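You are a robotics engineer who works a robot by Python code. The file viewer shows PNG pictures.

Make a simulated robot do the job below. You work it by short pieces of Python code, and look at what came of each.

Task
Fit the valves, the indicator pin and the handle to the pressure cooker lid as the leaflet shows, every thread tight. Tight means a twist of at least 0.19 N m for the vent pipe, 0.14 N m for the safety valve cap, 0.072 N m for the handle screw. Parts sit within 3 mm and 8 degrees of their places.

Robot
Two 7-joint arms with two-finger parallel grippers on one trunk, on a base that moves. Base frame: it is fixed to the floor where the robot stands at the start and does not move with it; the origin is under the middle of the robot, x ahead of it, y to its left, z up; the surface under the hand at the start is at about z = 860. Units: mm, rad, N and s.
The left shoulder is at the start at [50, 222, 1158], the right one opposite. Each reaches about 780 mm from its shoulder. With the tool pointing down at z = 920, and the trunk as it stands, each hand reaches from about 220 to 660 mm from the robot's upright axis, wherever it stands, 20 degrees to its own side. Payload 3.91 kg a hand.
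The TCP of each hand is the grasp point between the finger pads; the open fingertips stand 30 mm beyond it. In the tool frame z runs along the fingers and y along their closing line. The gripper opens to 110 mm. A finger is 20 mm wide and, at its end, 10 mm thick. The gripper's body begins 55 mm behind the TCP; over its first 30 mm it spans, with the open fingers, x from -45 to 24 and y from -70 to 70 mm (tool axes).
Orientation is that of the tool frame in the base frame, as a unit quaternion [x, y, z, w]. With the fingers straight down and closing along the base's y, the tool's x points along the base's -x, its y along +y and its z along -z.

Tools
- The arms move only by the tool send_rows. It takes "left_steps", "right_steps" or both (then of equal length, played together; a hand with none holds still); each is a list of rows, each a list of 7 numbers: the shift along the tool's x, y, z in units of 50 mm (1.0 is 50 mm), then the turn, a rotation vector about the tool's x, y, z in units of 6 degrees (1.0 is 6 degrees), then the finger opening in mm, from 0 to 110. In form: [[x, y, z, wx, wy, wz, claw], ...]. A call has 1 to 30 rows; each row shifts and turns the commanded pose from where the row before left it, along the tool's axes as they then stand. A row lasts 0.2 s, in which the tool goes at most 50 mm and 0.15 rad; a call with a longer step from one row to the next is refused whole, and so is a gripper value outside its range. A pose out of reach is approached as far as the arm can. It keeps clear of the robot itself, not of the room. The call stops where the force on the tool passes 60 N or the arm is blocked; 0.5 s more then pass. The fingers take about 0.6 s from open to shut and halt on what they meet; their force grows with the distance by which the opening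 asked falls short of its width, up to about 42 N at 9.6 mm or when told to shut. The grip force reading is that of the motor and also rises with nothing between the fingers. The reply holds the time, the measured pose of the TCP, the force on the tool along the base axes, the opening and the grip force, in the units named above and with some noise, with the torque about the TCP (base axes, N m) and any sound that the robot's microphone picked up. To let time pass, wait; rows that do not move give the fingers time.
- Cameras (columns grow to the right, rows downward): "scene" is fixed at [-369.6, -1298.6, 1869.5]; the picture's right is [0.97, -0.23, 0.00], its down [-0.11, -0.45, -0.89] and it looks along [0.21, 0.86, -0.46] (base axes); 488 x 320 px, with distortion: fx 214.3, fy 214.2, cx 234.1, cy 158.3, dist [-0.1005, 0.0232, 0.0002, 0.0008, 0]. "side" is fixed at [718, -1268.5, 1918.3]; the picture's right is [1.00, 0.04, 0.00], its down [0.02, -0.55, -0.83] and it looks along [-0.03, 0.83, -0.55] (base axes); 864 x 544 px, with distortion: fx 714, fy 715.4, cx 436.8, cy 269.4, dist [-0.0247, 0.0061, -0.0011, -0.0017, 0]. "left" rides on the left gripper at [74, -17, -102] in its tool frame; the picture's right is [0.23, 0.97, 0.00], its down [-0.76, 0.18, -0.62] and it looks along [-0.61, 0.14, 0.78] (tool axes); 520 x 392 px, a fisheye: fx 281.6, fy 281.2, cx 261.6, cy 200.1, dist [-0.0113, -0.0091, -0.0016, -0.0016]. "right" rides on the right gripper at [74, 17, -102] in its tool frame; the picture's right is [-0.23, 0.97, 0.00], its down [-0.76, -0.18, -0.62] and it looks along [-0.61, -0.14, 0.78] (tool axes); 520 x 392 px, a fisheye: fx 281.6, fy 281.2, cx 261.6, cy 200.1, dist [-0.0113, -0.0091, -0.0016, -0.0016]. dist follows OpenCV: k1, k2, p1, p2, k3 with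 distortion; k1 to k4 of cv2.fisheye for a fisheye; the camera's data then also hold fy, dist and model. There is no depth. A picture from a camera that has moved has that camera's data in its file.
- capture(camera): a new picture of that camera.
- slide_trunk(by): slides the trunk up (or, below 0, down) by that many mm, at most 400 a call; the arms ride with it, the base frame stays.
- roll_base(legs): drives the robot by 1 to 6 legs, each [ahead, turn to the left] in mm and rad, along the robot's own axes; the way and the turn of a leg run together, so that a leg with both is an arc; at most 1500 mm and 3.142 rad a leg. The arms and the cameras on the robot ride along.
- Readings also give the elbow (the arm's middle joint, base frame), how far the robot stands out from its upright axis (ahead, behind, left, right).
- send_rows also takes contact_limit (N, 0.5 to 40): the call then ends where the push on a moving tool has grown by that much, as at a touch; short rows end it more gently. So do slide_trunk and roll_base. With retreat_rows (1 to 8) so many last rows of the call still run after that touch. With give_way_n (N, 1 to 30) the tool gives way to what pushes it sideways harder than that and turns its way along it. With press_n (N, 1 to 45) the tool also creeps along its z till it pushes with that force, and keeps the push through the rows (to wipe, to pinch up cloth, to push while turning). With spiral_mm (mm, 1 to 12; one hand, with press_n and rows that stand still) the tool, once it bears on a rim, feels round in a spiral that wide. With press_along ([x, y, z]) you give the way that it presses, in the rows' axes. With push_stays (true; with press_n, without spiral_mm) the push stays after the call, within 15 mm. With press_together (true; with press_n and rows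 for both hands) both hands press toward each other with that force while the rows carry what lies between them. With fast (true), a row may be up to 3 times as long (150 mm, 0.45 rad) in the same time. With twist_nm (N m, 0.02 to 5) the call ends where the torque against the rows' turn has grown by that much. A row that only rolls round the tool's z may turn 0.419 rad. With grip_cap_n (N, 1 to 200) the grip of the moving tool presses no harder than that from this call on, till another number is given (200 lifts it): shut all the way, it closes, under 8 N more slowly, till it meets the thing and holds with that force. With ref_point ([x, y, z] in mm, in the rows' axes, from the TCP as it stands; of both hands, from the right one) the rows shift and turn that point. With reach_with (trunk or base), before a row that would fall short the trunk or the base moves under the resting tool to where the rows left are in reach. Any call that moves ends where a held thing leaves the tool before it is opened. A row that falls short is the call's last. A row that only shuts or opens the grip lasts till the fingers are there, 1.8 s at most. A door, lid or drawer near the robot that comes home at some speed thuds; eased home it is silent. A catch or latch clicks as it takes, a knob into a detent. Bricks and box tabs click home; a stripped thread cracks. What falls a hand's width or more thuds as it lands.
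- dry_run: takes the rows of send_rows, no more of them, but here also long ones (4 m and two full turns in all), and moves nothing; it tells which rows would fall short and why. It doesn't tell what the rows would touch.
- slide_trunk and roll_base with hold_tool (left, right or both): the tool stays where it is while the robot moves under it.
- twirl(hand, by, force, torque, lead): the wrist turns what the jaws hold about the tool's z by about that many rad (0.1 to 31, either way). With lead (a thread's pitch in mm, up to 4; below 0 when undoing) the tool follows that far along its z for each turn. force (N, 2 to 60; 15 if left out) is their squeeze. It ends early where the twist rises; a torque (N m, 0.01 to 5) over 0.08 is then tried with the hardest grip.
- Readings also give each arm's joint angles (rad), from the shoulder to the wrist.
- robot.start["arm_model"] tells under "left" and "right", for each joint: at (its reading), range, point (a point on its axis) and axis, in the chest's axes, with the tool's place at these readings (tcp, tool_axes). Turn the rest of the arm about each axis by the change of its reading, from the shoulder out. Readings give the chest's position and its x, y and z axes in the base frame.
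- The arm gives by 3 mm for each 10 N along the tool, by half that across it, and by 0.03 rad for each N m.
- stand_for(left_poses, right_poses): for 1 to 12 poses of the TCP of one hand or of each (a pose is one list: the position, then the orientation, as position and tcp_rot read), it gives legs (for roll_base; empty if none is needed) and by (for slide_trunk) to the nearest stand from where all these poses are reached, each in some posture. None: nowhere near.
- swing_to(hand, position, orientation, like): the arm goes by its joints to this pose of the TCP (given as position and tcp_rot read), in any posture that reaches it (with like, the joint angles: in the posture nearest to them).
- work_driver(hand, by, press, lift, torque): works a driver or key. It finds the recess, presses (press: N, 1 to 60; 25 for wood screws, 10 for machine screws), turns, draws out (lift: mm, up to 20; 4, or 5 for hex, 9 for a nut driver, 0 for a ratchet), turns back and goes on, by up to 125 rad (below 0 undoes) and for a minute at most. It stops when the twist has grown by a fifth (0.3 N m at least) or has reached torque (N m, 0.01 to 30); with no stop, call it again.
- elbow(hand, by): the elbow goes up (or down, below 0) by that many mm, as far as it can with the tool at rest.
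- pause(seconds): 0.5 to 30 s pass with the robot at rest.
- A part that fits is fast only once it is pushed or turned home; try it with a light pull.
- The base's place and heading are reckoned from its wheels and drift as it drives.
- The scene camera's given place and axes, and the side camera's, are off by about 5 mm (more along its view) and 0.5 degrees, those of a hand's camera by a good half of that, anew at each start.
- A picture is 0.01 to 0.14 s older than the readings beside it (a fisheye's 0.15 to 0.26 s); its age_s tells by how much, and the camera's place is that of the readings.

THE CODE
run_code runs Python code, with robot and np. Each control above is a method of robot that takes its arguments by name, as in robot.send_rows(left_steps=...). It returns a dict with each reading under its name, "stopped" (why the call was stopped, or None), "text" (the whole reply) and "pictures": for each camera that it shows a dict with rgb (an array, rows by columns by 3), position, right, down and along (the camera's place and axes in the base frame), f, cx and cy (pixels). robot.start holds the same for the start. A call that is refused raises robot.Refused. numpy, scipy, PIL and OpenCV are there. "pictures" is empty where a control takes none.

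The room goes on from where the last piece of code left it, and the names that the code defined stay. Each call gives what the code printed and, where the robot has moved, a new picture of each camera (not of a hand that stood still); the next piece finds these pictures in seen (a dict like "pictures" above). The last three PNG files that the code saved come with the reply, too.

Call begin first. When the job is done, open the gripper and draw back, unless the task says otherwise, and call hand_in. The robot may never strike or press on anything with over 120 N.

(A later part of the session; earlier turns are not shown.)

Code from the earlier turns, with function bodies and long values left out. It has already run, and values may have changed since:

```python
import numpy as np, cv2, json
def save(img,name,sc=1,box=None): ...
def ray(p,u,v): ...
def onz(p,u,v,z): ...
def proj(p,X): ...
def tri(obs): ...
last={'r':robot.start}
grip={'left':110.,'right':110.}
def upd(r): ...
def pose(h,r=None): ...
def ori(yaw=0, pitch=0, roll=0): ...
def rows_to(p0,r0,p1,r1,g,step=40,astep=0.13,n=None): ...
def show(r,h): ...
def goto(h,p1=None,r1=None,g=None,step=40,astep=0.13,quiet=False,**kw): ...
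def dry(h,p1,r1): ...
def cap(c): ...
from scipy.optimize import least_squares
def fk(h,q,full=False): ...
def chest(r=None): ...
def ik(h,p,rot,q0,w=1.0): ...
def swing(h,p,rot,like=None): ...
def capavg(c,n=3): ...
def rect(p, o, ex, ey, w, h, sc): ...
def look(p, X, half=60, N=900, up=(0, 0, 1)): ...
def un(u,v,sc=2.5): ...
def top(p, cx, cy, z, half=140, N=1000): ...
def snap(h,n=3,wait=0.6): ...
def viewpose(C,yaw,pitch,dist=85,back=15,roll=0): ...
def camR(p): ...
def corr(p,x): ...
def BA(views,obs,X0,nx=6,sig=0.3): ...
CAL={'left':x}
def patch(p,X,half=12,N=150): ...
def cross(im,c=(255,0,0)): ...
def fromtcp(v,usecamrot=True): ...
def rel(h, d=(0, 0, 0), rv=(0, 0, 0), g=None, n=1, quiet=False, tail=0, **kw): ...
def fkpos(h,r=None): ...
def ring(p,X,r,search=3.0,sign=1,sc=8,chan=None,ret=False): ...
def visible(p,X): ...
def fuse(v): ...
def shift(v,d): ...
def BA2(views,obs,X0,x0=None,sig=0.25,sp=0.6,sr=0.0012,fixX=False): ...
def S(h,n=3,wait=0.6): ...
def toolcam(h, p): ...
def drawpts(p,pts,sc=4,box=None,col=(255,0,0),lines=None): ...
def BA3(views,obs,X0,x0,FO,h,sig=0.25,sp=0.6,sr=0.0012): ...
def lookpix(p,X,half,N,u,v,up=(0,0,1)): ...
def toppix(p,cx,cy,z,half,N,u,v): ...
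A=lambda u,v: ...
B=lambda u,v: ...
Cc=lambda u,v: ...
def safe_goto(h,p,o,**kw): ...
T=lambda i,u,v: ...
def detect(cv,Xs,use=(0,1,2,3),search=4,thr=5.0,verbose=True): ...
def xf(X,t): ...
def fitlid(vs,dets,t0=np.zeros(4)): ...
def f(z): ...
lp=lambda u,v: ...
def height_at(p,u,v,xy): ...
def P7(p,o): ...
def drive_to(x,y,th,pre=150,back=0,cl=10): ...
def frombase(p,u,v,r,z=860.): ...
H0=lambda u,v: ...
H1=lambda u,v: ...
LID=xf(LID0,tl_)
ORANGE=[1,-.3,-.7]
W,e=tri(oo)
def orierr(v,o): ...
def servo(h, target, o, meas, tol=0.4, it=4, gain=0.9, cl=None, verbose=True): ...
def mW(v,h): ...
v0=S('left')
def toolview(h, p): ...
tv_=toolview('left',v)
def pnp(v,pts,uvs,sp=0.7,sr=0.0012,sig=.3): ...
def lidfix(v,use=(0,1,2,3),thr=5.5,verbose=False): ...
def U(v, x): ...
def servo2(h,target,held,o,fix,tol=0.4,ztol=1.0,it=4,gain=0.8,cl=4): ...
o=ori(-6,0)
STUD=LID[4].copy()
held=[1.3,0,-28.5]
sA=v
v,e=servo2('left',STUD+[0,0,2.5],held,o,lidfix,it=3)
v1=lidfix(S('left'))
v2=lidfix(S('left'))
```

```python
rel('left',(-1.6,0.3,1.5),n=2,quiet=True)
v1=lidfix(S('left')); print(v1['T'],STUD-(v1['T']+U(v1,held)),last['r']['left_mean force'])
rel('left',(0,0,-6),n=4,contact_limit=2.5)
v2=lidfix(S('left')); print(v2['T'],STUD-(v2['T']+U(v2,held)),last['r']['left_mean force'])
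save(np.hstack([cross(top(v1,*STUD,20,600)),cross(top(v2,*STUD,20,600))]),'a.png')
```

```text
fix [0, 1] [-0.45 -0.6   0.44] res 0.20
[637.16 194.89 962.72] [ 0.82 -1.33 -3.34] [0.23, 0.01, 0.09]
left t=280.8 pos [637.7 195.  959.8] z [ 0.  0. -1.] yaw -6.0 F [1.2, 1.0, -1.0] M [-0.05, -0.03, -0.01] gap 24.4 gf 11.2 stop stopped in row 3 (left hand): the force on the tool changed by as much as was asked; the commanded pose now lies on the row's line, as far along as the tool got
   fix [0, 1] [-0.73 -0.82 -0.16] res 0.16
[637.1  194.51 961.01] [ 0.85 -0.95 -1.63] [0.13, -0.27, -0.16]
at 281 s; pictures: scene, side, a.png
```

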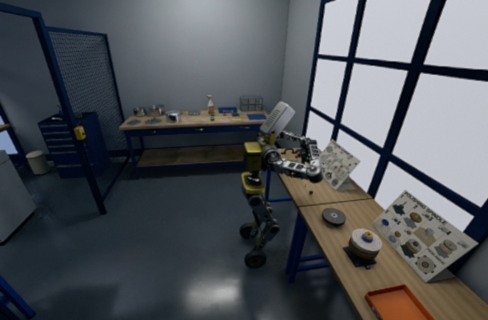

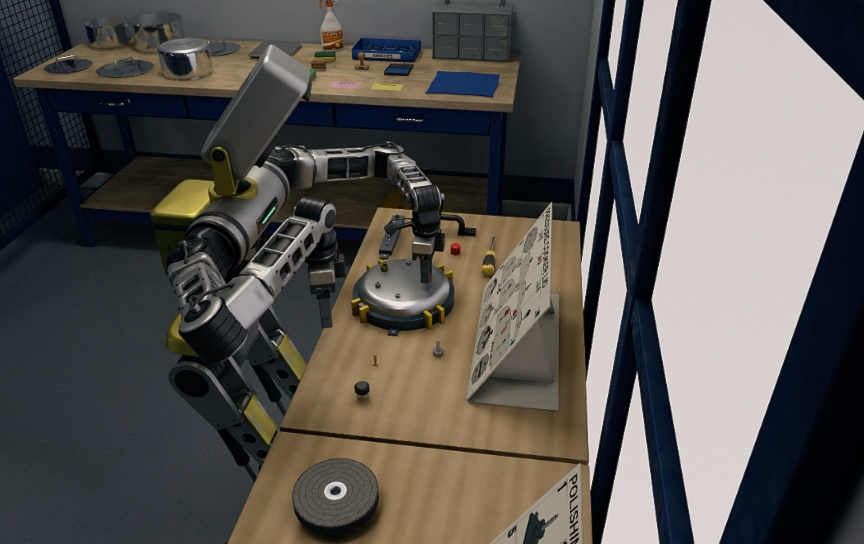

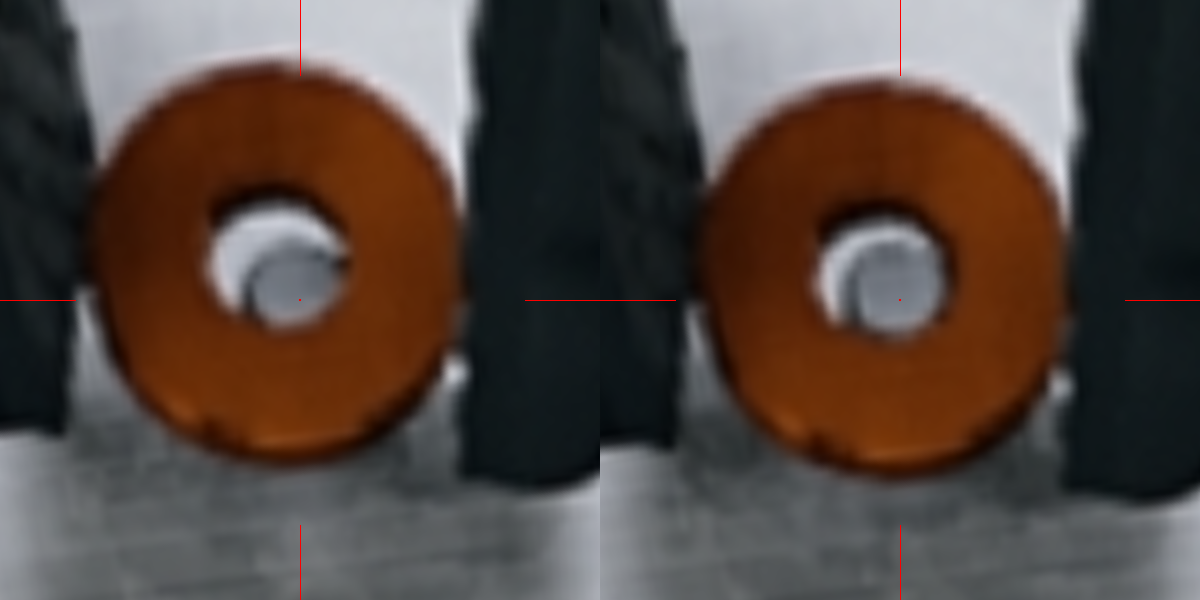

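```python
rel('left',(-0.2,-0.9,0),n=2,quiet=True)
v1=lidfix(S('left')); print(v1['T'],STUD-(v1['T']+U(v1,held)),last['r']['left_mean force'])
rel('left',(0,0,-6),n=4,contact_limit=2.5)
v2=lidfix(S('left')); print(v2['T'],STUD-(v2['T']+U(v2,held)),last['r']['left_mean force'])
save(np.hstack([cross(top(v1,*STUD,20,600)),cross(top(v2,*STUD,20,600))]),'a.png')
```

```text
fix [0, 1] [-0.28 -1.02  0.09] res 0.13
[636.33 193.75 962.19] [ 1.61 -0.2  -2.81] [-0.13, -0.43, 0.04]
left t=283.8 pos [636.4 194.4 958.7] z [ 0.  0. -1.] yaw -6.0 F [0.4, 0.1, 0.8] M [0.02, 0.02, 0.02] gap 24.4 gf 11.5 stop stopped in row 3 (left hand): the force on the tool changed by as much as was asked; the commanded pose now lies on the row's line, as far along as the tool got
   fix [0, 1] [ 0.28 -0.81 -0.09] res 0.15
[636.33 193.37 960.51] [ 1.55  0.2  -1.14] [1.03, -0.05, 0.11]
at 284 s; pictures: scene, side, a.png
```

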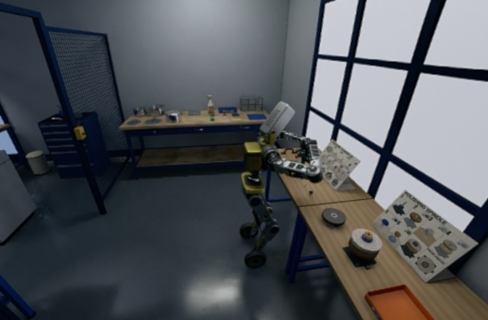

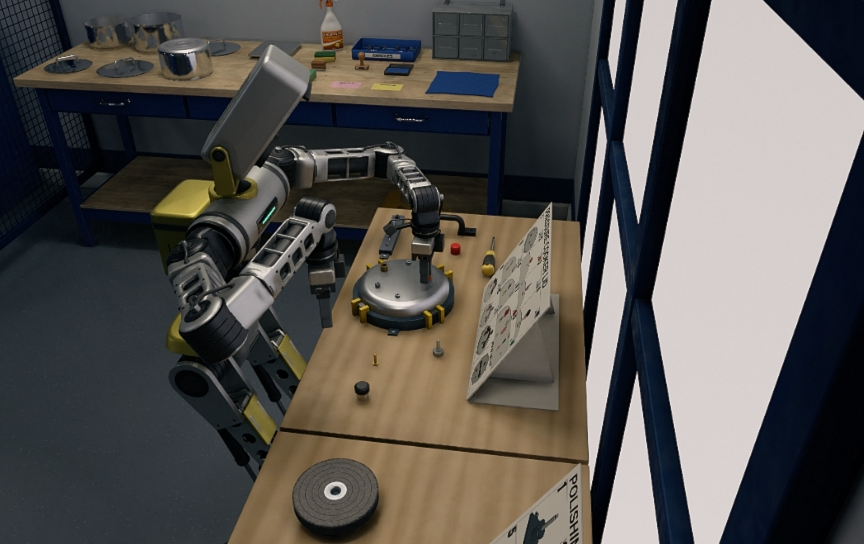

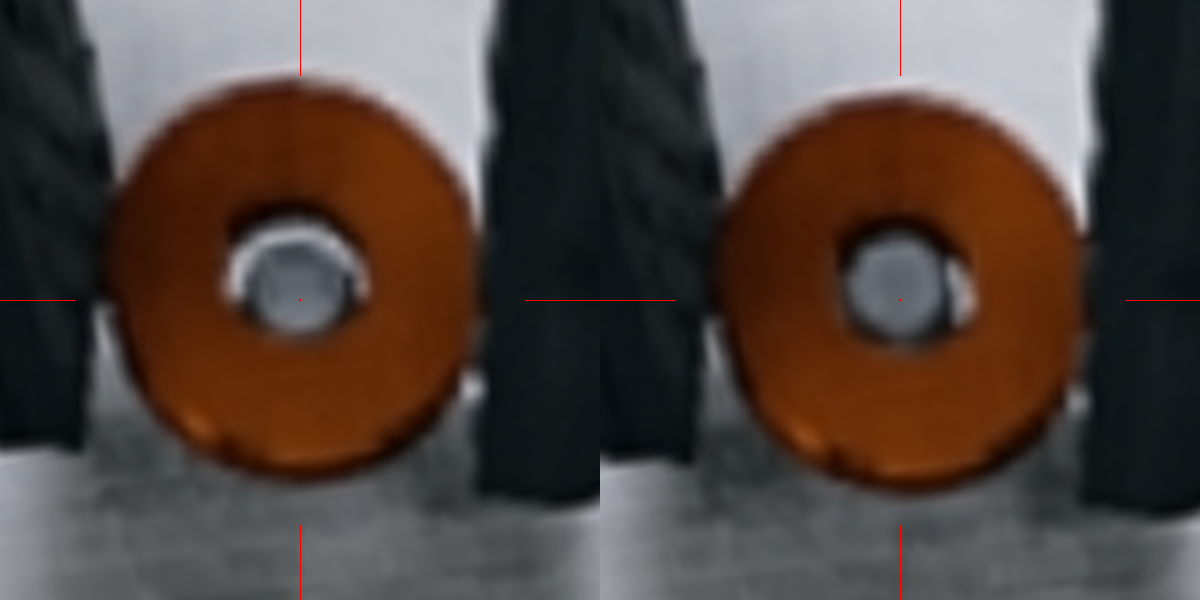

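```python
rel('left',(0.6,0.3,-2),n=3,contact_limit=4)
v1=lidfix(S('left')); print(v1['T'],STUD-(v1['T']+U(v1,held)),last['r']['left_mean force'])
rel('left',(0,0,-12),n=8,contact_limit=3)
v2=lidfix(S('left')); print(v2['T'],STUD-(v2['T']+U(v2,held)),last['r']['left_mean force'])
save(np.hstack([cross(top(v1,*STUD,20,600)),cross(top(v2,*STUD,20,600))]),'a.png')
```

```text
left t=285.2 pos [636.7 193.1 958.6] z [ 0.  0. -1.] yaw -6.0 F [-0.7, -0.4, 0.9] M [0.0, 0.0, 0.03] gap 24.4 gf 10.8 stop None
   fix [0, 1] [ 0.31 -0.76  0.19] res 0.16
[636.45 193.61 959.37] [ 1.5  -0.04  0.01] [0.18, 0.35, 0.04]
left t=287.8 pos [636.7 193.6 950.9] z [ 0.  0. -1.] yaw -6.0 F [0.4, -0.2, 0.3] M [0.01, 0.01, 0.0] gap 24.4 gf 11.0 stop stopped in row 7 (left hand): the force on the tool changed by as much as was asked; the commanded pose now lies on the row's line, as far along as the tool got
   fix [0, 1] [-0.11  0.08 -0.34] res 0.04
[637.04 193.44 951.29] [0.91 0.13 8.09] [0.29, 0.13, 0.21]
at 288 s; pictures: scene, left, side, a.png
```

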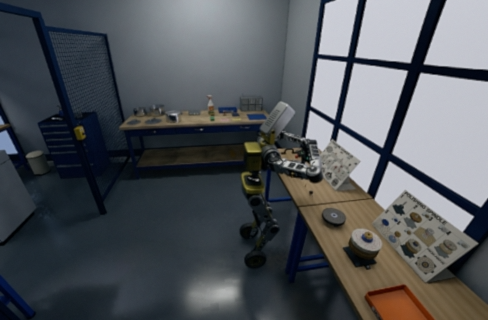

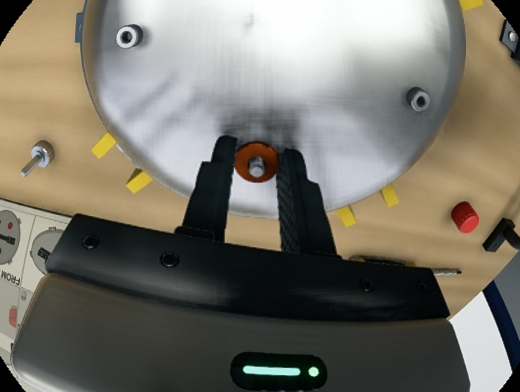

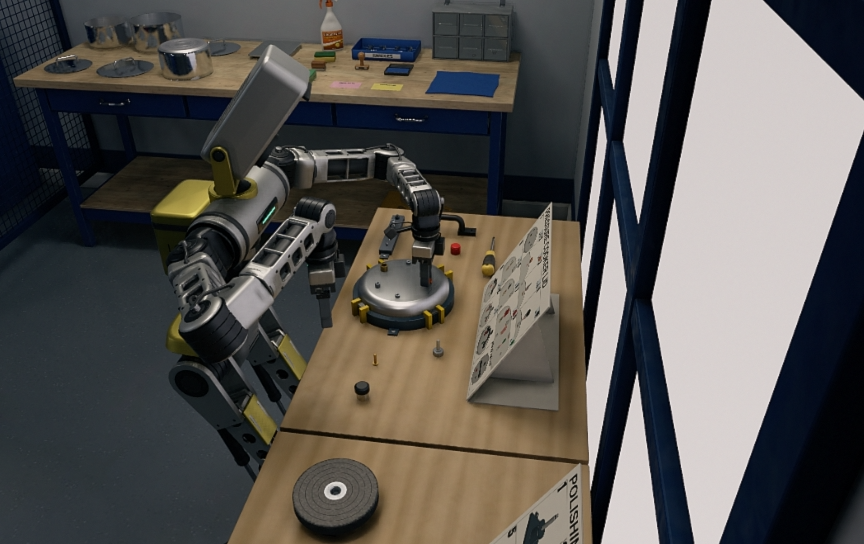

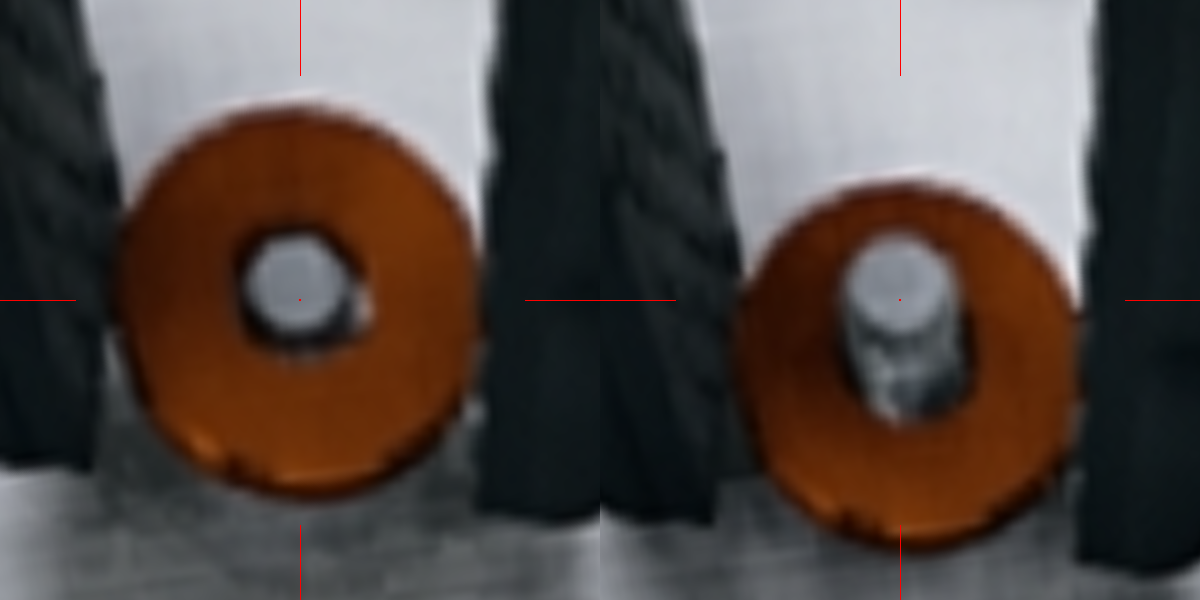

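```python
rel('left',g=31,tail=2,quiet=True); rel('left',g=44,tail=1,quiet=True)
rel('left',(0,0,35),n=3,quiet=True)
sv=[]
Cs=np.array([639.,193.5,928])
for yaw,pitch,d in [(-6,25,65),(-80,15,65),(70,15,65),(-6,0,55)]:
    pp,o_=viewpose(Cs,yaw,pitch,d,0)
    if safe_goto('left',pp,o_,quiet=True,g=70): sv.append(lidfix(S('left')))
save(np.vstack([np.hstack([cross(top(v,639,193.6,932.9,15,380)) for v in sv]),np.hstack([look(v,Cs,15,380) for v in sv])]),'a.png')
```

```text
fix [0, 1] [ 0.42 -0.4  -0.96] res 0.15
   fix [2, 3] [1.24 0.02 0.  ] res 0.29
   fix [1, 2, 3] [-0.63  0.11 -0.85] res 0.47
   fix [0, 1] [ 0.04 -0.22  0.12] res 0.17
at 304 s; pictures: scene, left, side, a.png
```

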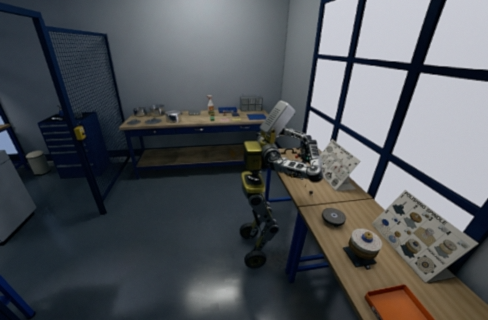

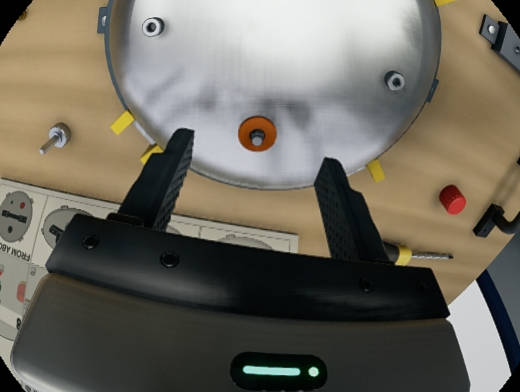

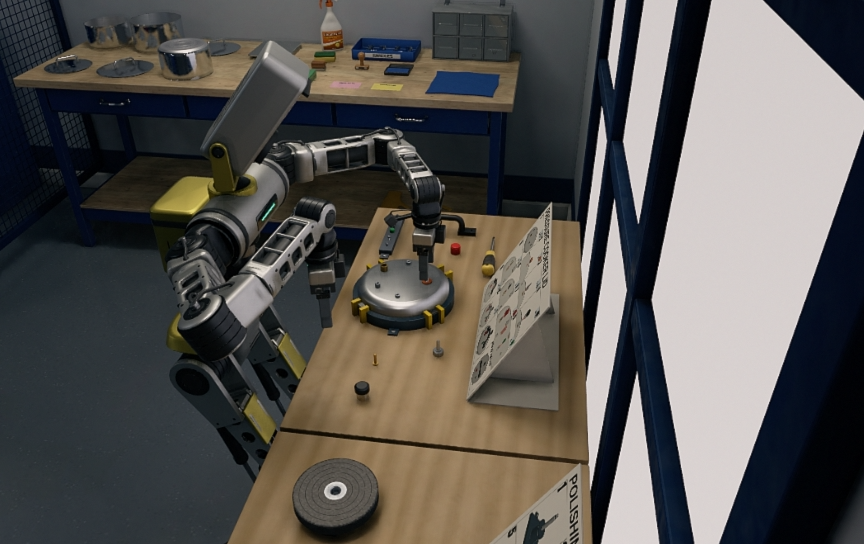

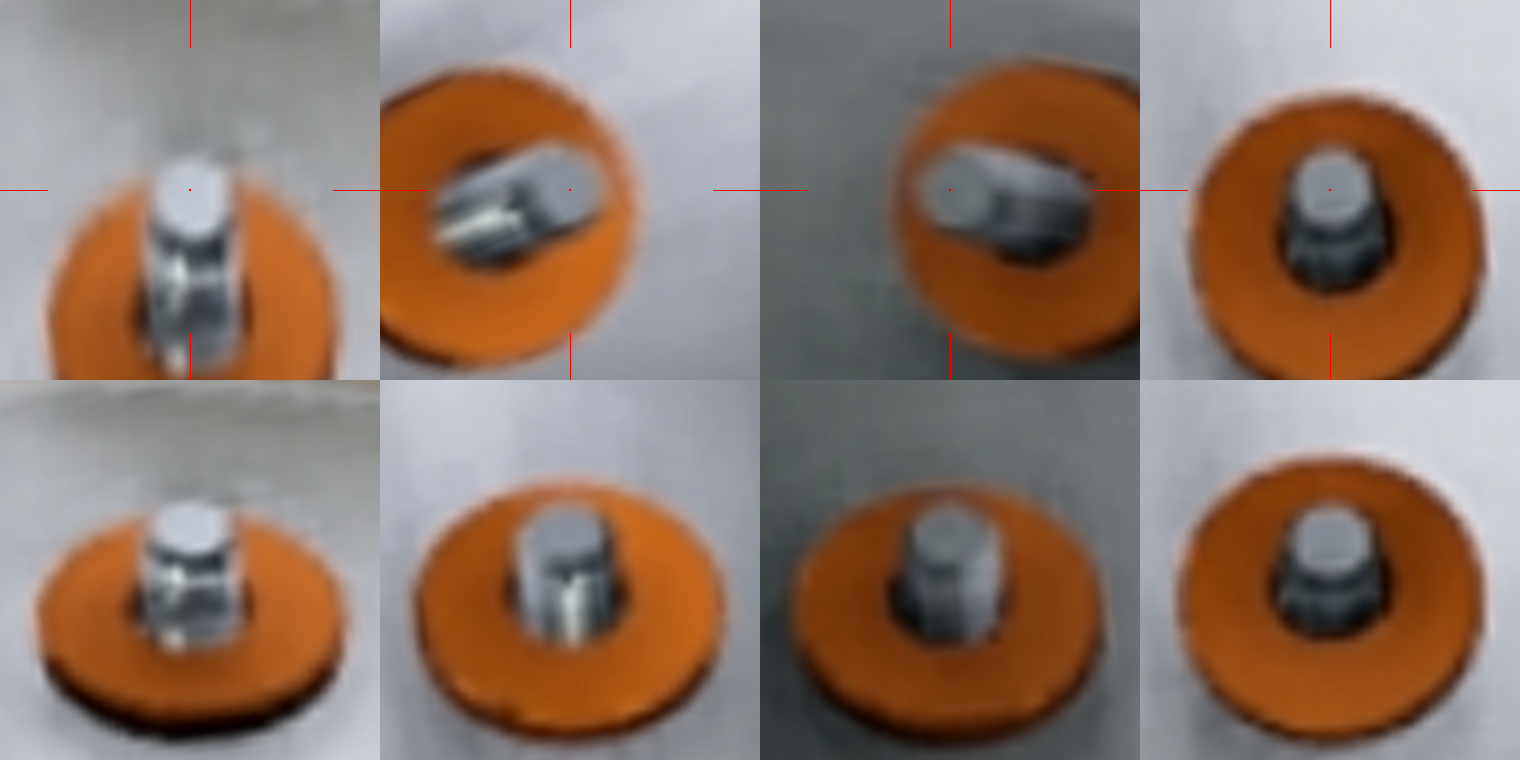

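```python
STUD=np.array([639.05,193.5,932.5])
goto('right',[400,-380,1100],ori(0,0),quiet=True)
goto('left',[640,120,1010],ori(-30,0),quiet=True)
Pp=np.array([677,-13,870.]); qv=[]
for yaw,pitch,d in [(-20,20,85),(-80,15,85),(-45,0,80)]:
    pp,o_=viewpose(Pp,yaw,pitch,d,0)
    if safe_goto('left',pp,o_,g=60): qv.append(S('left'))
save(np.vstack([np.hstack([cross(top(v,*Pp,25,500)) for v in qv]),np.hstack([look(v,Pp+[0,0,10],25,500) for v in qv])]),'a.png')
```

```text
left t=308.6 pos [646.5  -2.2 947.5] z [ 0.32 -0.11 -0.94] yaw -19.9 F [-0.2, 1.0, 0.1] M [0.0, 0.01, 0.01] gap 59.7 gf 0.1 stop None
left t=311.3 pos [677.8   8.5 951.5] z [ 0.04 -0.26 -0.96] yaw -79.7 F [-0.7, 0.5, -0.1] M [0.0, -0.01, -0.03] gap 59.7 gf 0.1 stop None
left t=313.6 pos [678.  -13.7 951.3] z [ 0.    0.01 -1.  ] yaw -44.9 F [0.8, 0.0, 0.5] M [0.0, -0.01, 0.03] gap 59.7 gf 0.3 stop None
at 314 s; pictures: scene, right, left, side, a.png
```

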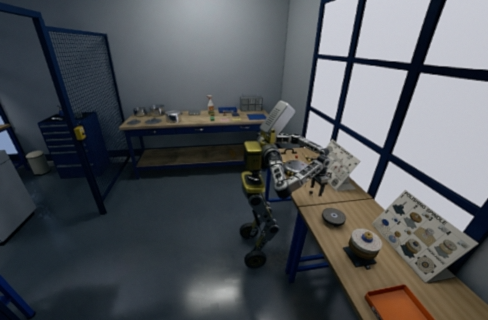

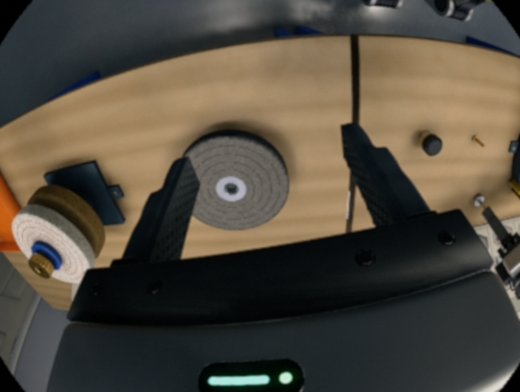

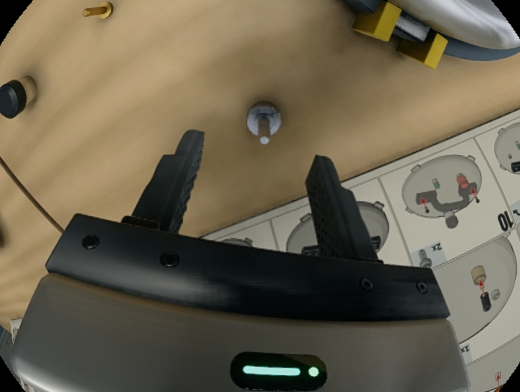

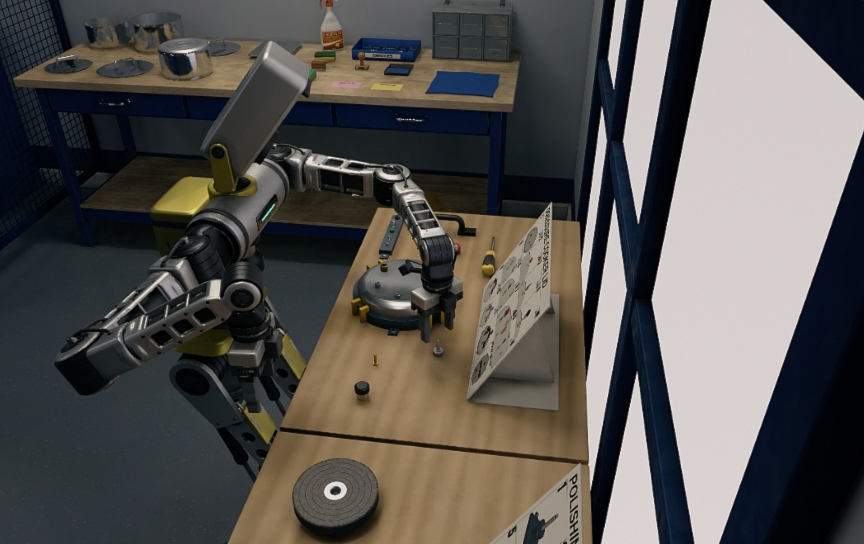

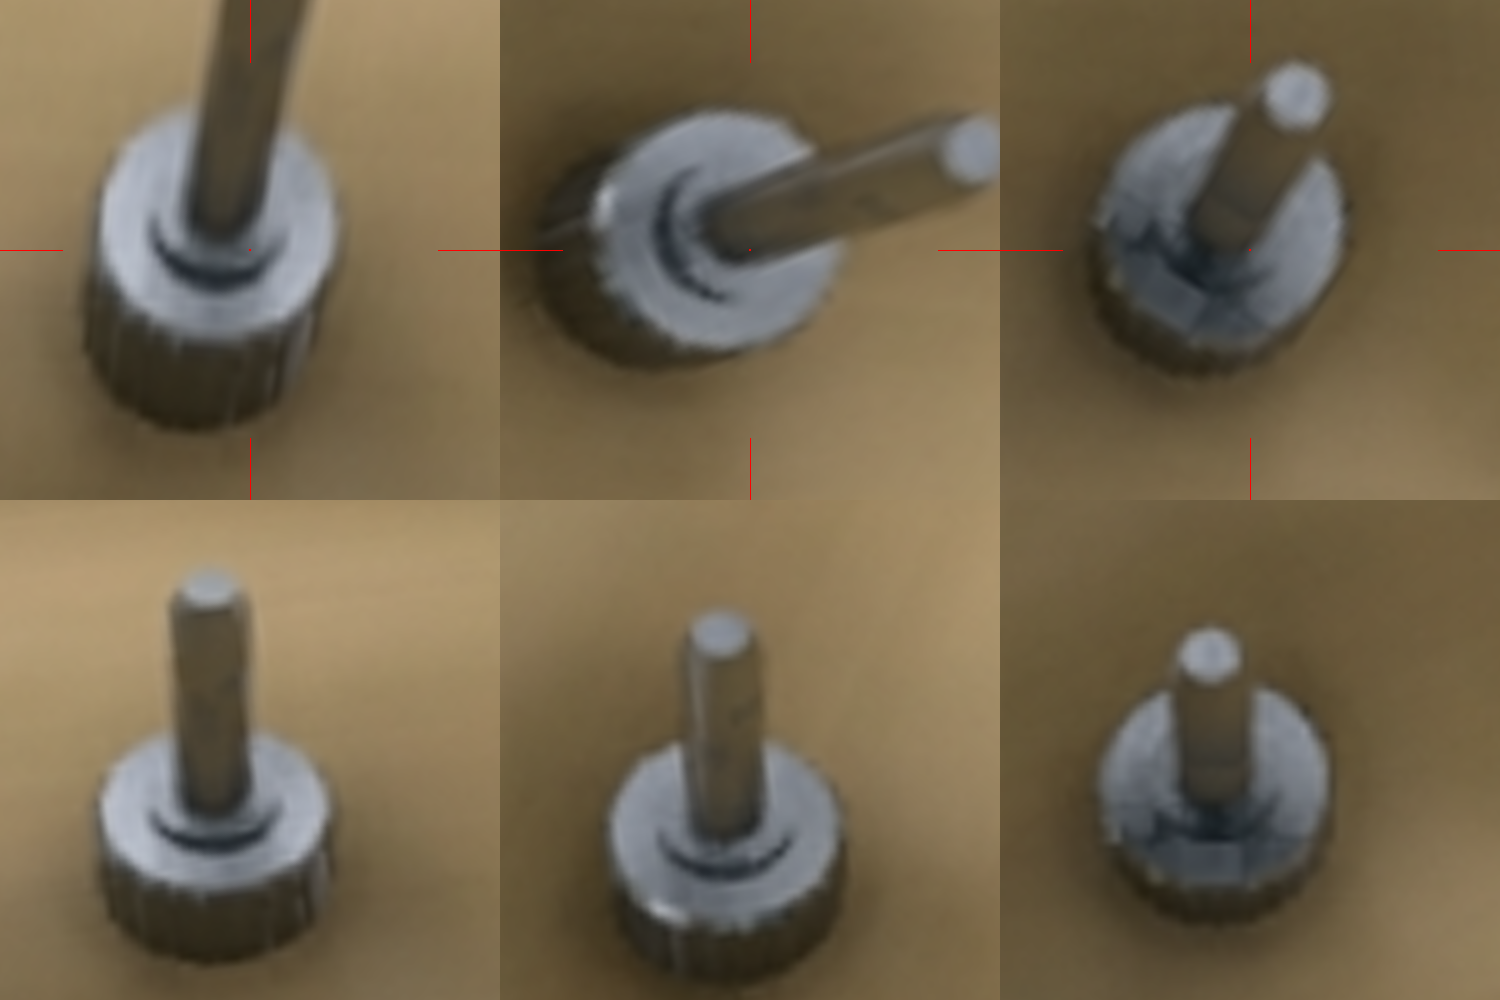

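```python
PT,e=tri([lookpix(qv[0],Pp+[0,0,10],25,500,209,87),lookpix(qv[1],Pp+[0,0,10],25,500,220,133),lookpix(qv[2],Pp+[0,0,10],25,500,211,154)]); print(PT,e)
PB,e=tri([toppix(qv[0],*Pp,25,500,218,220),toppix(qv[1],*Pp,25,500,220,230),toppix(qv[2],*Pp,25,500,222,222)]); print(PB,e)
def featfix(pts,rads,signs,chan=None,search=3):
    def fx(v):
        P_=[];uv=[]
        for X_,r_,s_ in zip(pts,rads,signs):
            Y,sc=ring(v,X_,r_,sign=s_,chan=chan,search=search); P_.append(X_); uv.append(proj(v,Y)[0])
        w,d,res=pnp(v,np.array(P_),uv,sp=.8); print('   fix',d[:3],'sc %.1f'%sc); return w
    return fx
BLUE=[-.3,.3,1]
fx=featfix([PT],[3.0],[-1],BLUE)
o=ori(-45,0)
v,e=servo2('left',[PT[0],PT[1],910],[0,0,0],o,fx,it=1)
rel('left',g=40,quiet=True,tail=1)
v,e=servo2('left',[PT[0],PT[1],892.5],[0,0,0],o,fx,it=4,tol=.5,ztol=.7)
save(cross(top(v,*PT,25,600)),'a.png')
```

```text
[679.11  -9.95 900.26] [0.33, 0.25, 0.48]
[679.15  -9.79 870.78] [0.12, 0.41, 0.41]
   fix [-0.2   0.31 -0.16] sc 7.8
  err [  2.14   3.51 -41.5 ] ori [-0.16  0.14  0.18] F [0.14, 0.34, 0.67]
   fix [-0.47 -0.75 -0.01] sc 9.8
  err [ 1.43 -2.59 -0.41] ori [-0.22  0.13  0.13] F [0.09, -0.1, 0.07]
   fix [-0.48 -0.77 -0.01] sc 9.6
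  err [  1.45  -2.55 -17.91] ori [-0.22  0.13  0.14] F [0.1, -0.16, 0.05]
   fix [-0.63 -0.22 -0.29] sc 7.9
  err [-0.43  1.27  1.97] ori [-0.19  0.08  0.19] F [0.21, 0.43, -0.12]
   fix [0.52 0.54 0.11] sc 7.5
  err [ 0.   -0.18 -0.81] ori [-0.16  0.08  0.18] F [0.24, -0.06, -0.17]
   fix [ 0.01 -0.38  0.17] sc 7.6
  err [-0.23  0.46  0.31] ori [-0.2   0.13  0.23] F [-0.1, -0.06, -0.13]
   fix [-0.3  -0.68  0.06] sc 8.2
  err [-0.43  0.34  0.36] ori [-0.21  0.13  0.15] F [0.16, -0.17, 0.18]
at 325 s; pictures: scene, left, side, a.png
```

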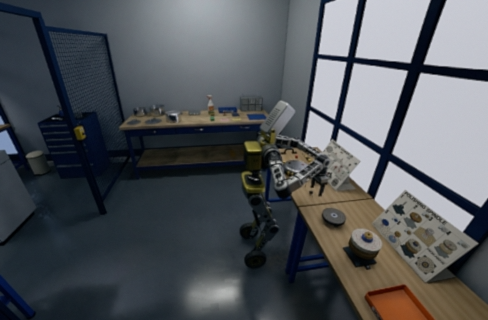

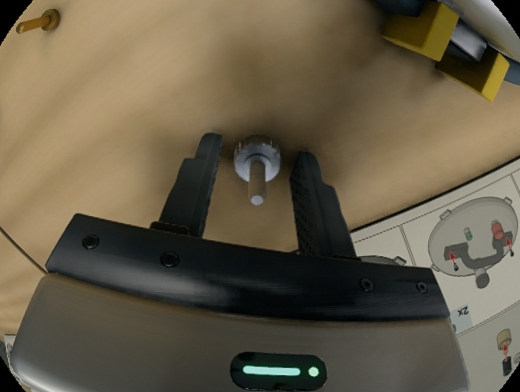

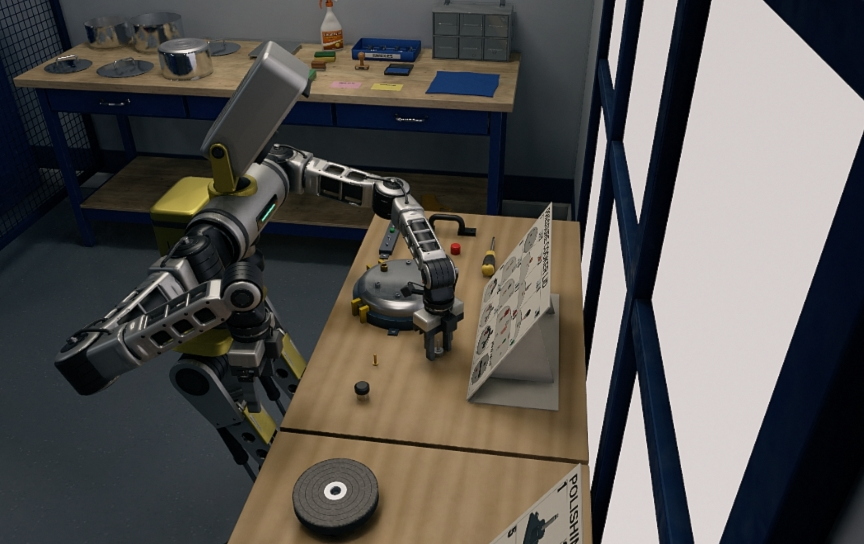

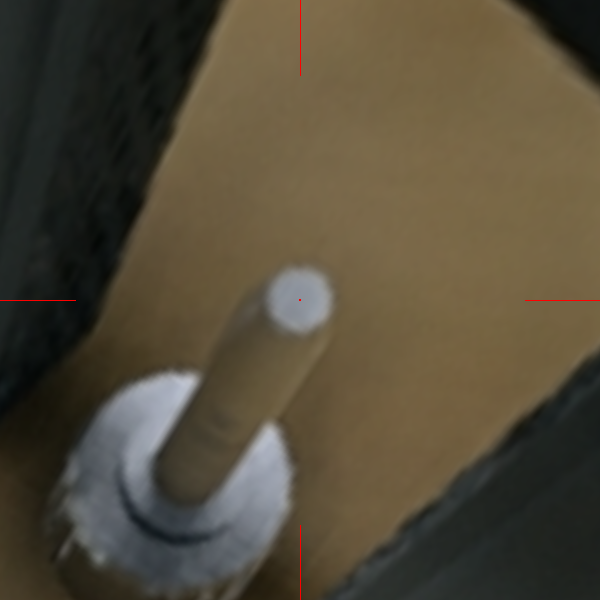

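```python
rel('left',g=29,tail=2,quiet=True)
rel('left',g=0,tail=5,grip_cap_n=25)
v0=S('left'); print(PT-v0['T'])
rel('left',(0,0,30),n=3,quiet=True)
goto('left',[670,20,1010],o)
v=S('left'); tv_=toolview('left',v)
for z in (7,8,9): print(z,ring(tv_,[0,0,z],2.9,sign=-1,chan=BLUE))
save(np.hstack([cross(top(tv_,0,0,8,20,500)),cross(top(tv_,0,0,-21.5,20,500)),cross(top(tv_,0,0,-32,20,500))]),'a.png')
```

```text
left t=328.8 pos [680.   -9.9 891. ] z [ 0.  0. -1.] yaw -45.0 F [0.5, 1.0, 0.0] M [-0.02, 0.04, 0.02] gap 23.6 gf 23.8 stop None
[-0.73 -0.34  8.18]
left t=331.5 pos [ 670.1   21.1 1007. ] z [ 0.   -0.01 -1.  ] yaw -44.7 F [0.0, 0.1, -0.7] M [-0.02, 0.01, 0.04] gap 23.6 gf 24.2 stop None
7 (array([0.78, 0.87, 7.  ]), np.float64(4.925222191452869))
8 (array([0.01, 0.67, 8.  ]), np.float64(5.005497426984916))
9 (array([-0.72,  0.66,  9.  ]), np.float64(5.125661444407829))
at 332 s; pictures: scene, left, side, a.png
```

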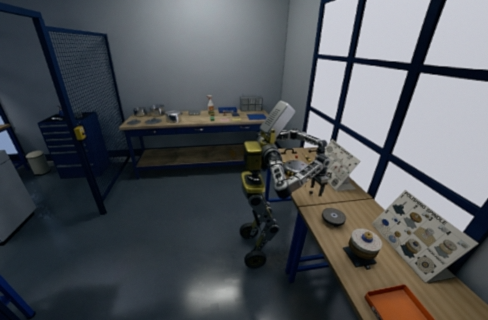

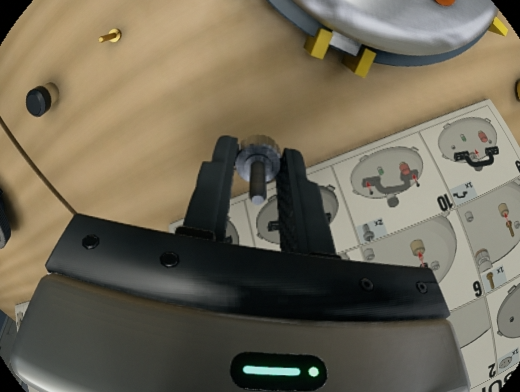

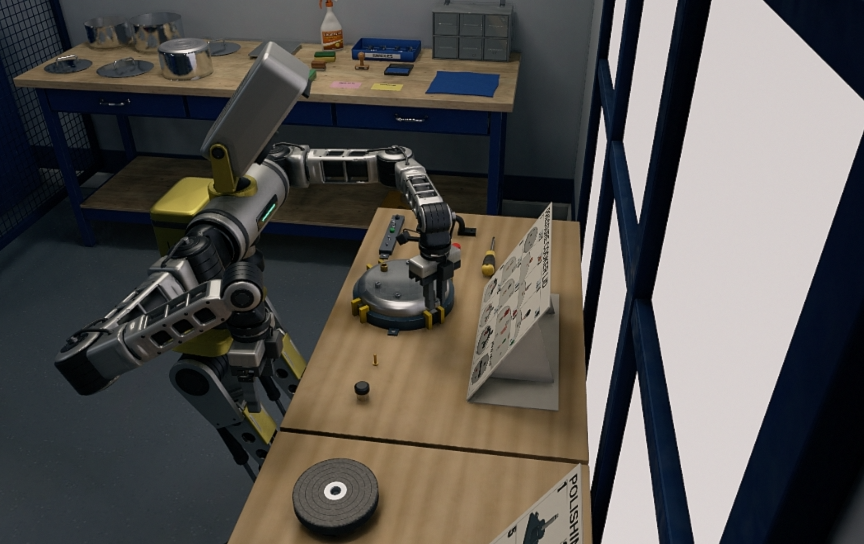

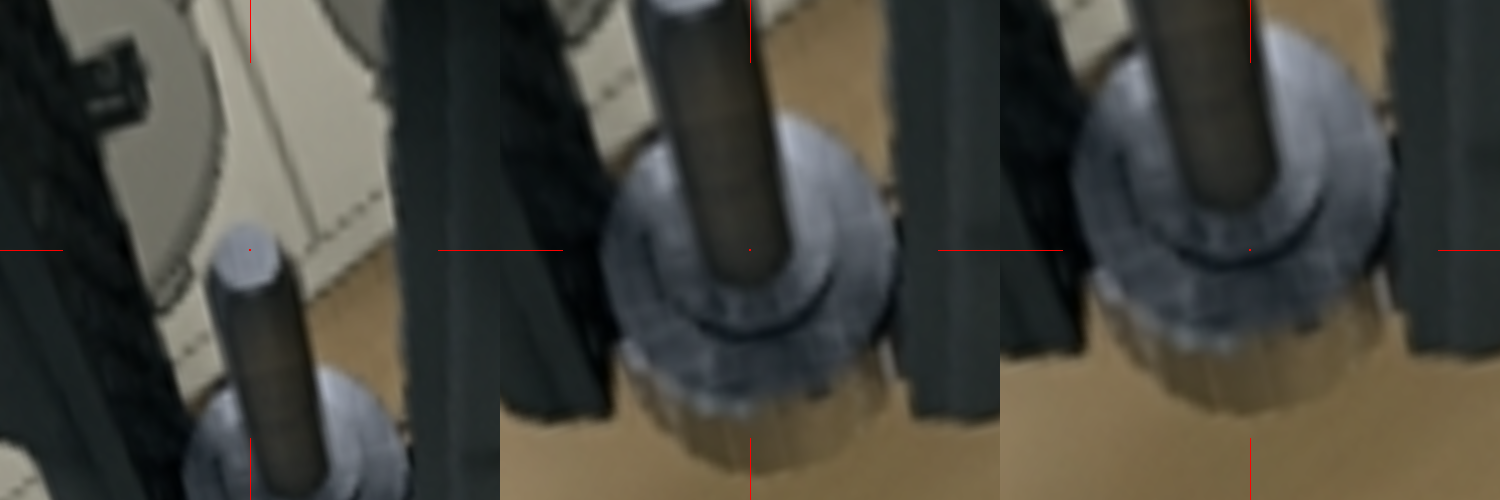

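```python
held=[-0.6,0.2,-32.]
o=ori(-6,0)
goto('left',STUD+[0,0,70],o,quiet=True)
v,e=servo2('left',STUD+[0,0,10],held,o,lidfix,it=1)
v,e=servo2('left',STUD+[0,0,2.0],held,o,lidfix,it=5,tol=.45)
rel('left',(0,0,-7),n=7,contact_limit=3)
v2=lidfix(S('left')); print(v2['T'],STUD-(v2['T']+U(v2,held)),last['r']['left_mean force'])
save(np.hstack([look(v,STUD,25,600),look(v2,STUD,25,600)]),'a.png')
```

```text
fix [0, 1] [0.2  0.48 0.72] res 0.21
  err [ -1.27   0.69 -25.98] ori [0.26 0.21 0.12] F [0.19, 0.12, -0.55]
   fix [0, 1] [ 0.14 -0.65 -0.15] res 0.05
  err [ 0.66 -0.47 -4.2 ] ori [ 0.11 -0.18  0.18] F [0.46, 0.08, -0.57]
   fix [0, 1] [ 0.17 -0.63 -0.05] res 0.04
  err [  0.53  -0.49 -12.4 ] ori [ 0.11 -0.18  0.18] F [0.36, 0.34, -0.42]
   fix [0, 1] [-0.07 -0.29 -0.4 ] res 0.09
  err [-0.05 -0.6   0.32] ori [ 0.11 -0.24  0.15] F [-0.05, -0.11, -0.58]
   fix [0, 1] [ 0.25 -0.14 -0.14] res 0.04
  err [-1.17 -0.69  0.45] ori [-0.36 -0.08  0.13] F [0.22, -0.14, -0.63]
   fix [0, 1] [-0.21 -0.7  -0.29] res 0.15
  err [ 0.29  0.16 -0.22] ori [0.2  0.26 0.08] F [-0.12, -0.07, -0.53]
left t=343.1 pos [640.3 193.4 959.3] z [ 0.01 -0.   -1.  ] yaw -6.2 F [0.7, -0.1, 0.2] M [0.08, -0.05, 0.01] gap 23.5 gf 23.7 stop stopped in row 7 (left hand): the force on the tool changed by as much as was asked; the commanded pose now lies on the row's line, as far along as the tool got
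   fix [0, 1] [-0.28 -0.39  0.31] res 0.26
[640.21 193.39 961.07] [-0.82 -0.14  3.43] [2.01, 0.86, 0.21]
at 344 s; pictures: scene, left, side, a.png
```

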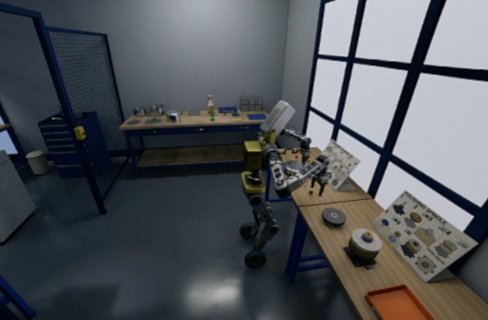

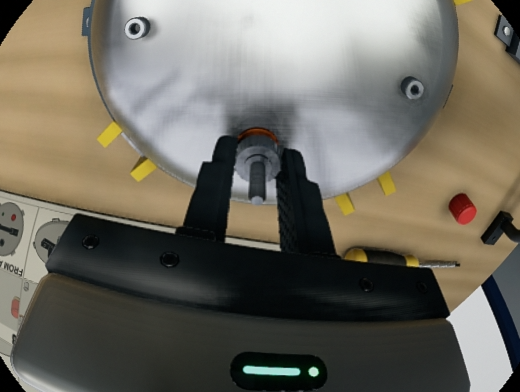

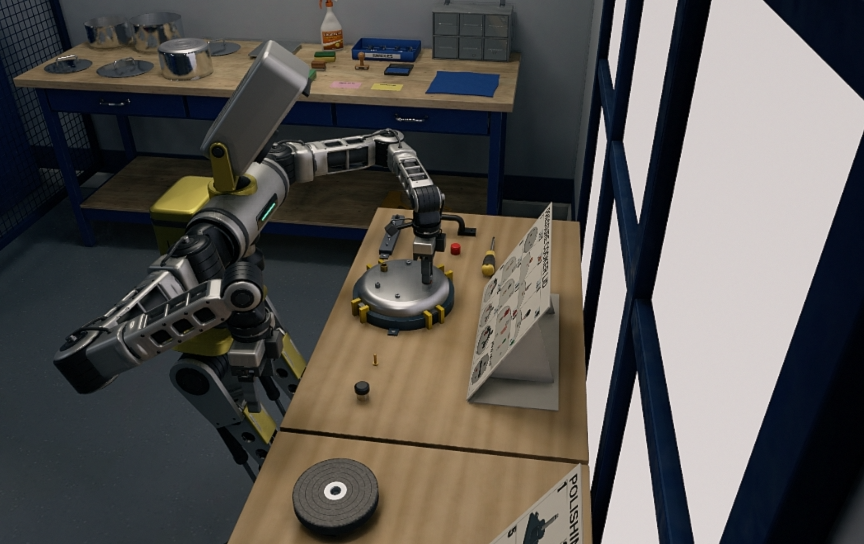

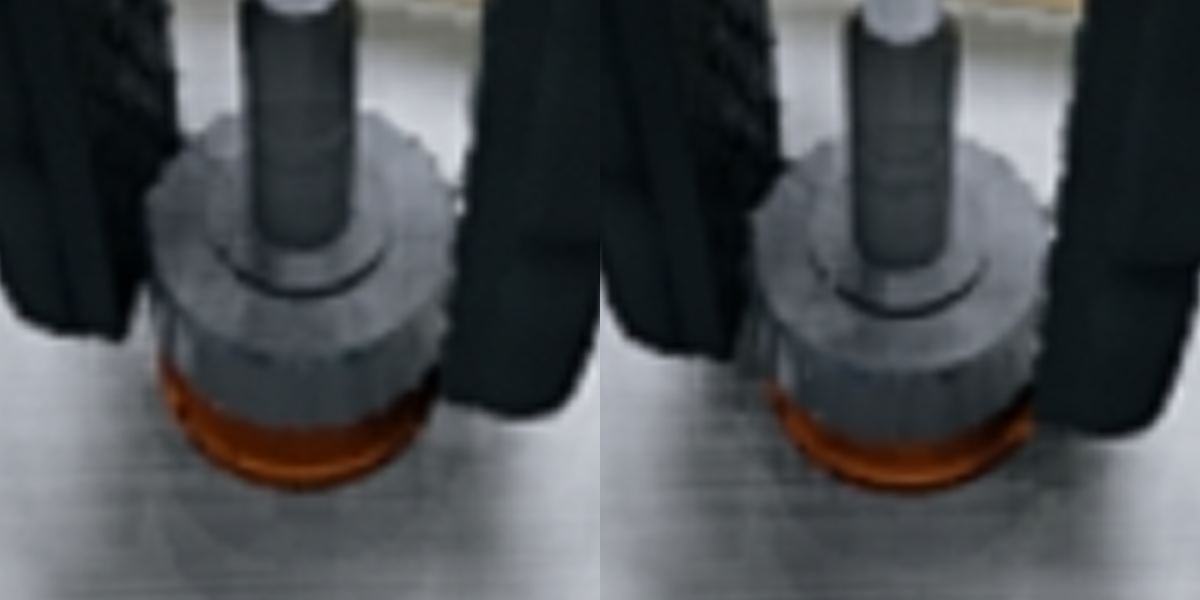

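```python
def extra(r):
    keys=[k for k in r.keys()]
    return [l for l in r['text'].split('\n') if not any(l.startswith(a) for a in ('time','left_','right_','trunk','robot x','stands','chest'))]
def roll(h,deg,step=12,tail=3,**kw):
    n=max(1,int(np.ceil(abs(deg)/step)))
    rows=[[0,0,0,0,0,deg/n/6,grip[h]]]*n+[[0,0,0,0,0,0,grip[h]]]*tail
    r=upd(robot.send_rows(**{h+'_steps':rows},**kw)); show(r,h); print('   meanF',r.get(h+'_mean force'),extra(r)); return r
rel('left',(0.3,0.1,0),quiet=True)
roll('left',0,tail=5,press_n=5)
roll('left',60,press_n=5,twist_nm=0.12)
roll('left',60,press_n=5,twist_nm=0.12)
v2=lidfix(S('left')); print(v2['T'],STUD-(v2['T']+U(v2,held)),last['r']['left_mean force'])
```

```text
left t=345.3 pos [640.2 193.4 959.3] z [ 0.01 -0.   -1.  ] yaw -6.0 F [2.3, 1.8, 3.9] M [0.09, -0.02, 0.04] gap 23.5 gf 23.3 stop None
   meanF [1.91, 1.78, 4.18] ["left joints allow a turn about the tool's z of: [4.014, -1.92]", 'stops so far: 1']
left t=347.1 pos [638.8 191.2 960.7] z [ 0. -0. -1.] yaw -65.7 F [-0.7, 0.4, 4.7] M [0.05, 0.06, 0.02] gap 23.5 gf 23.5 stop None
   meanF [0.76, 0.31, 4.47] ["left joints allow a turn about the tool's z of: [2.967, -2.967]", 'stops so far: 1']
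left t=348.9 pos [639.1 191.8 960.1] z [-0.   -0.01 -1.  ] yaw -125.6 F [-2.5, 1.4, 4.7] M [0.0, 0.03, 0.03] gap 23.5 gf 23.9 stop None
   meanF [-2.85, 1.61, 4.42] ["left joints allow a turn about the tool's z of: [1.92, -4.014]", 'stops so far: 1']
   fix [0, 2] [1.73 0.39 0.24] res 0.31
[639.35 192.94 961.29] [-0.68  0.37  3.22] [-2.44, 1.89, 4.11]
at 350 s; pictures: scene, left, side
```

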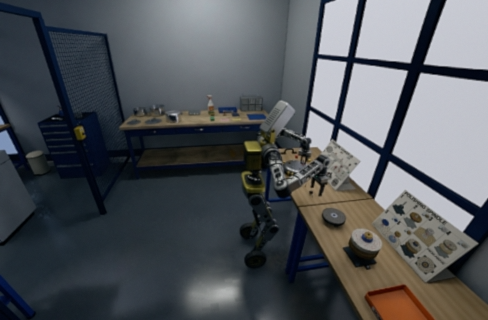

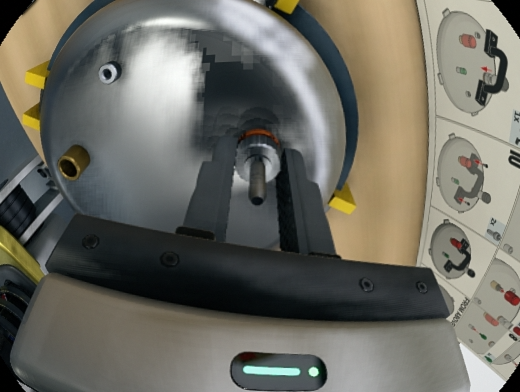

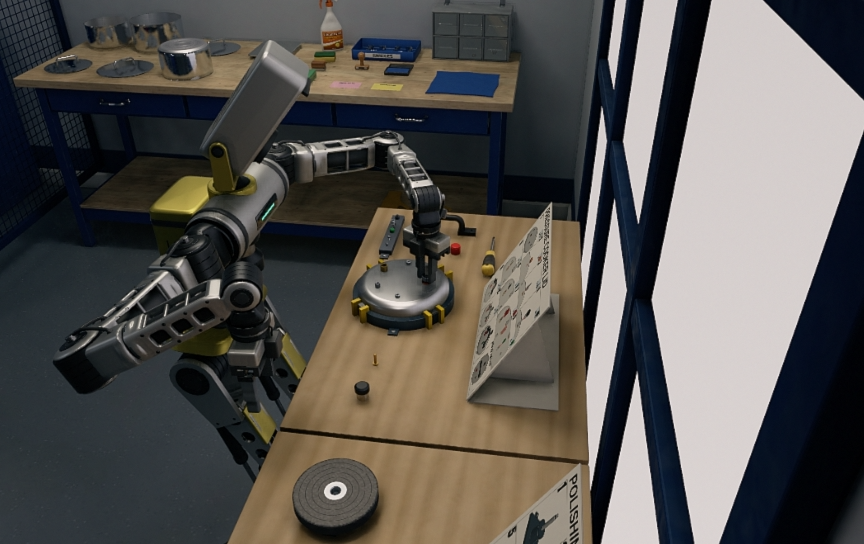

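```python
roll('left',90,press_n=5,twist_nm=0.12)
r=rel('left',(0,0,3.5),n=5,contact_limit=9,tail=3); print(r.get('left_mean force'),extra(r))
upd(robot.pause(seconds=1)); print(last['r']['left_mean force'],last['r']['left_position'])
```

```text
left t=351.9 pos [638.9 193.7 959.2] z [-0.  0. -1.] yaw 144.3 F [-1.9, 4.0, 3.7] M [0.05, 0.06, 0.0] gap 23.5 gf 23.8 stop None
   meanF [-1.94, 3.97, 4.64] ["left joints allow a turn about the tool's z of: [0.349, -5.585]", 'stops so far: 1']
left t=353.7 pos [639.2 193.5 959.3] z [-0.01  0.   -1.  ] yaw 144.0 F [-0.9, 2.1, -6.3] M [0.07, 0.0, 0.03] gap 23.5 gf 23.5 stop None
[-1.81, 2.19, -6.27] ["left joints allow a turn about the tool's z of: [0.349, -5.585]", 'stops so far: 1']
[-1.33, 2.54, -5.82] [639.2, 193.4, 959.3]
at 355 s; pictures: scene, left, side
```

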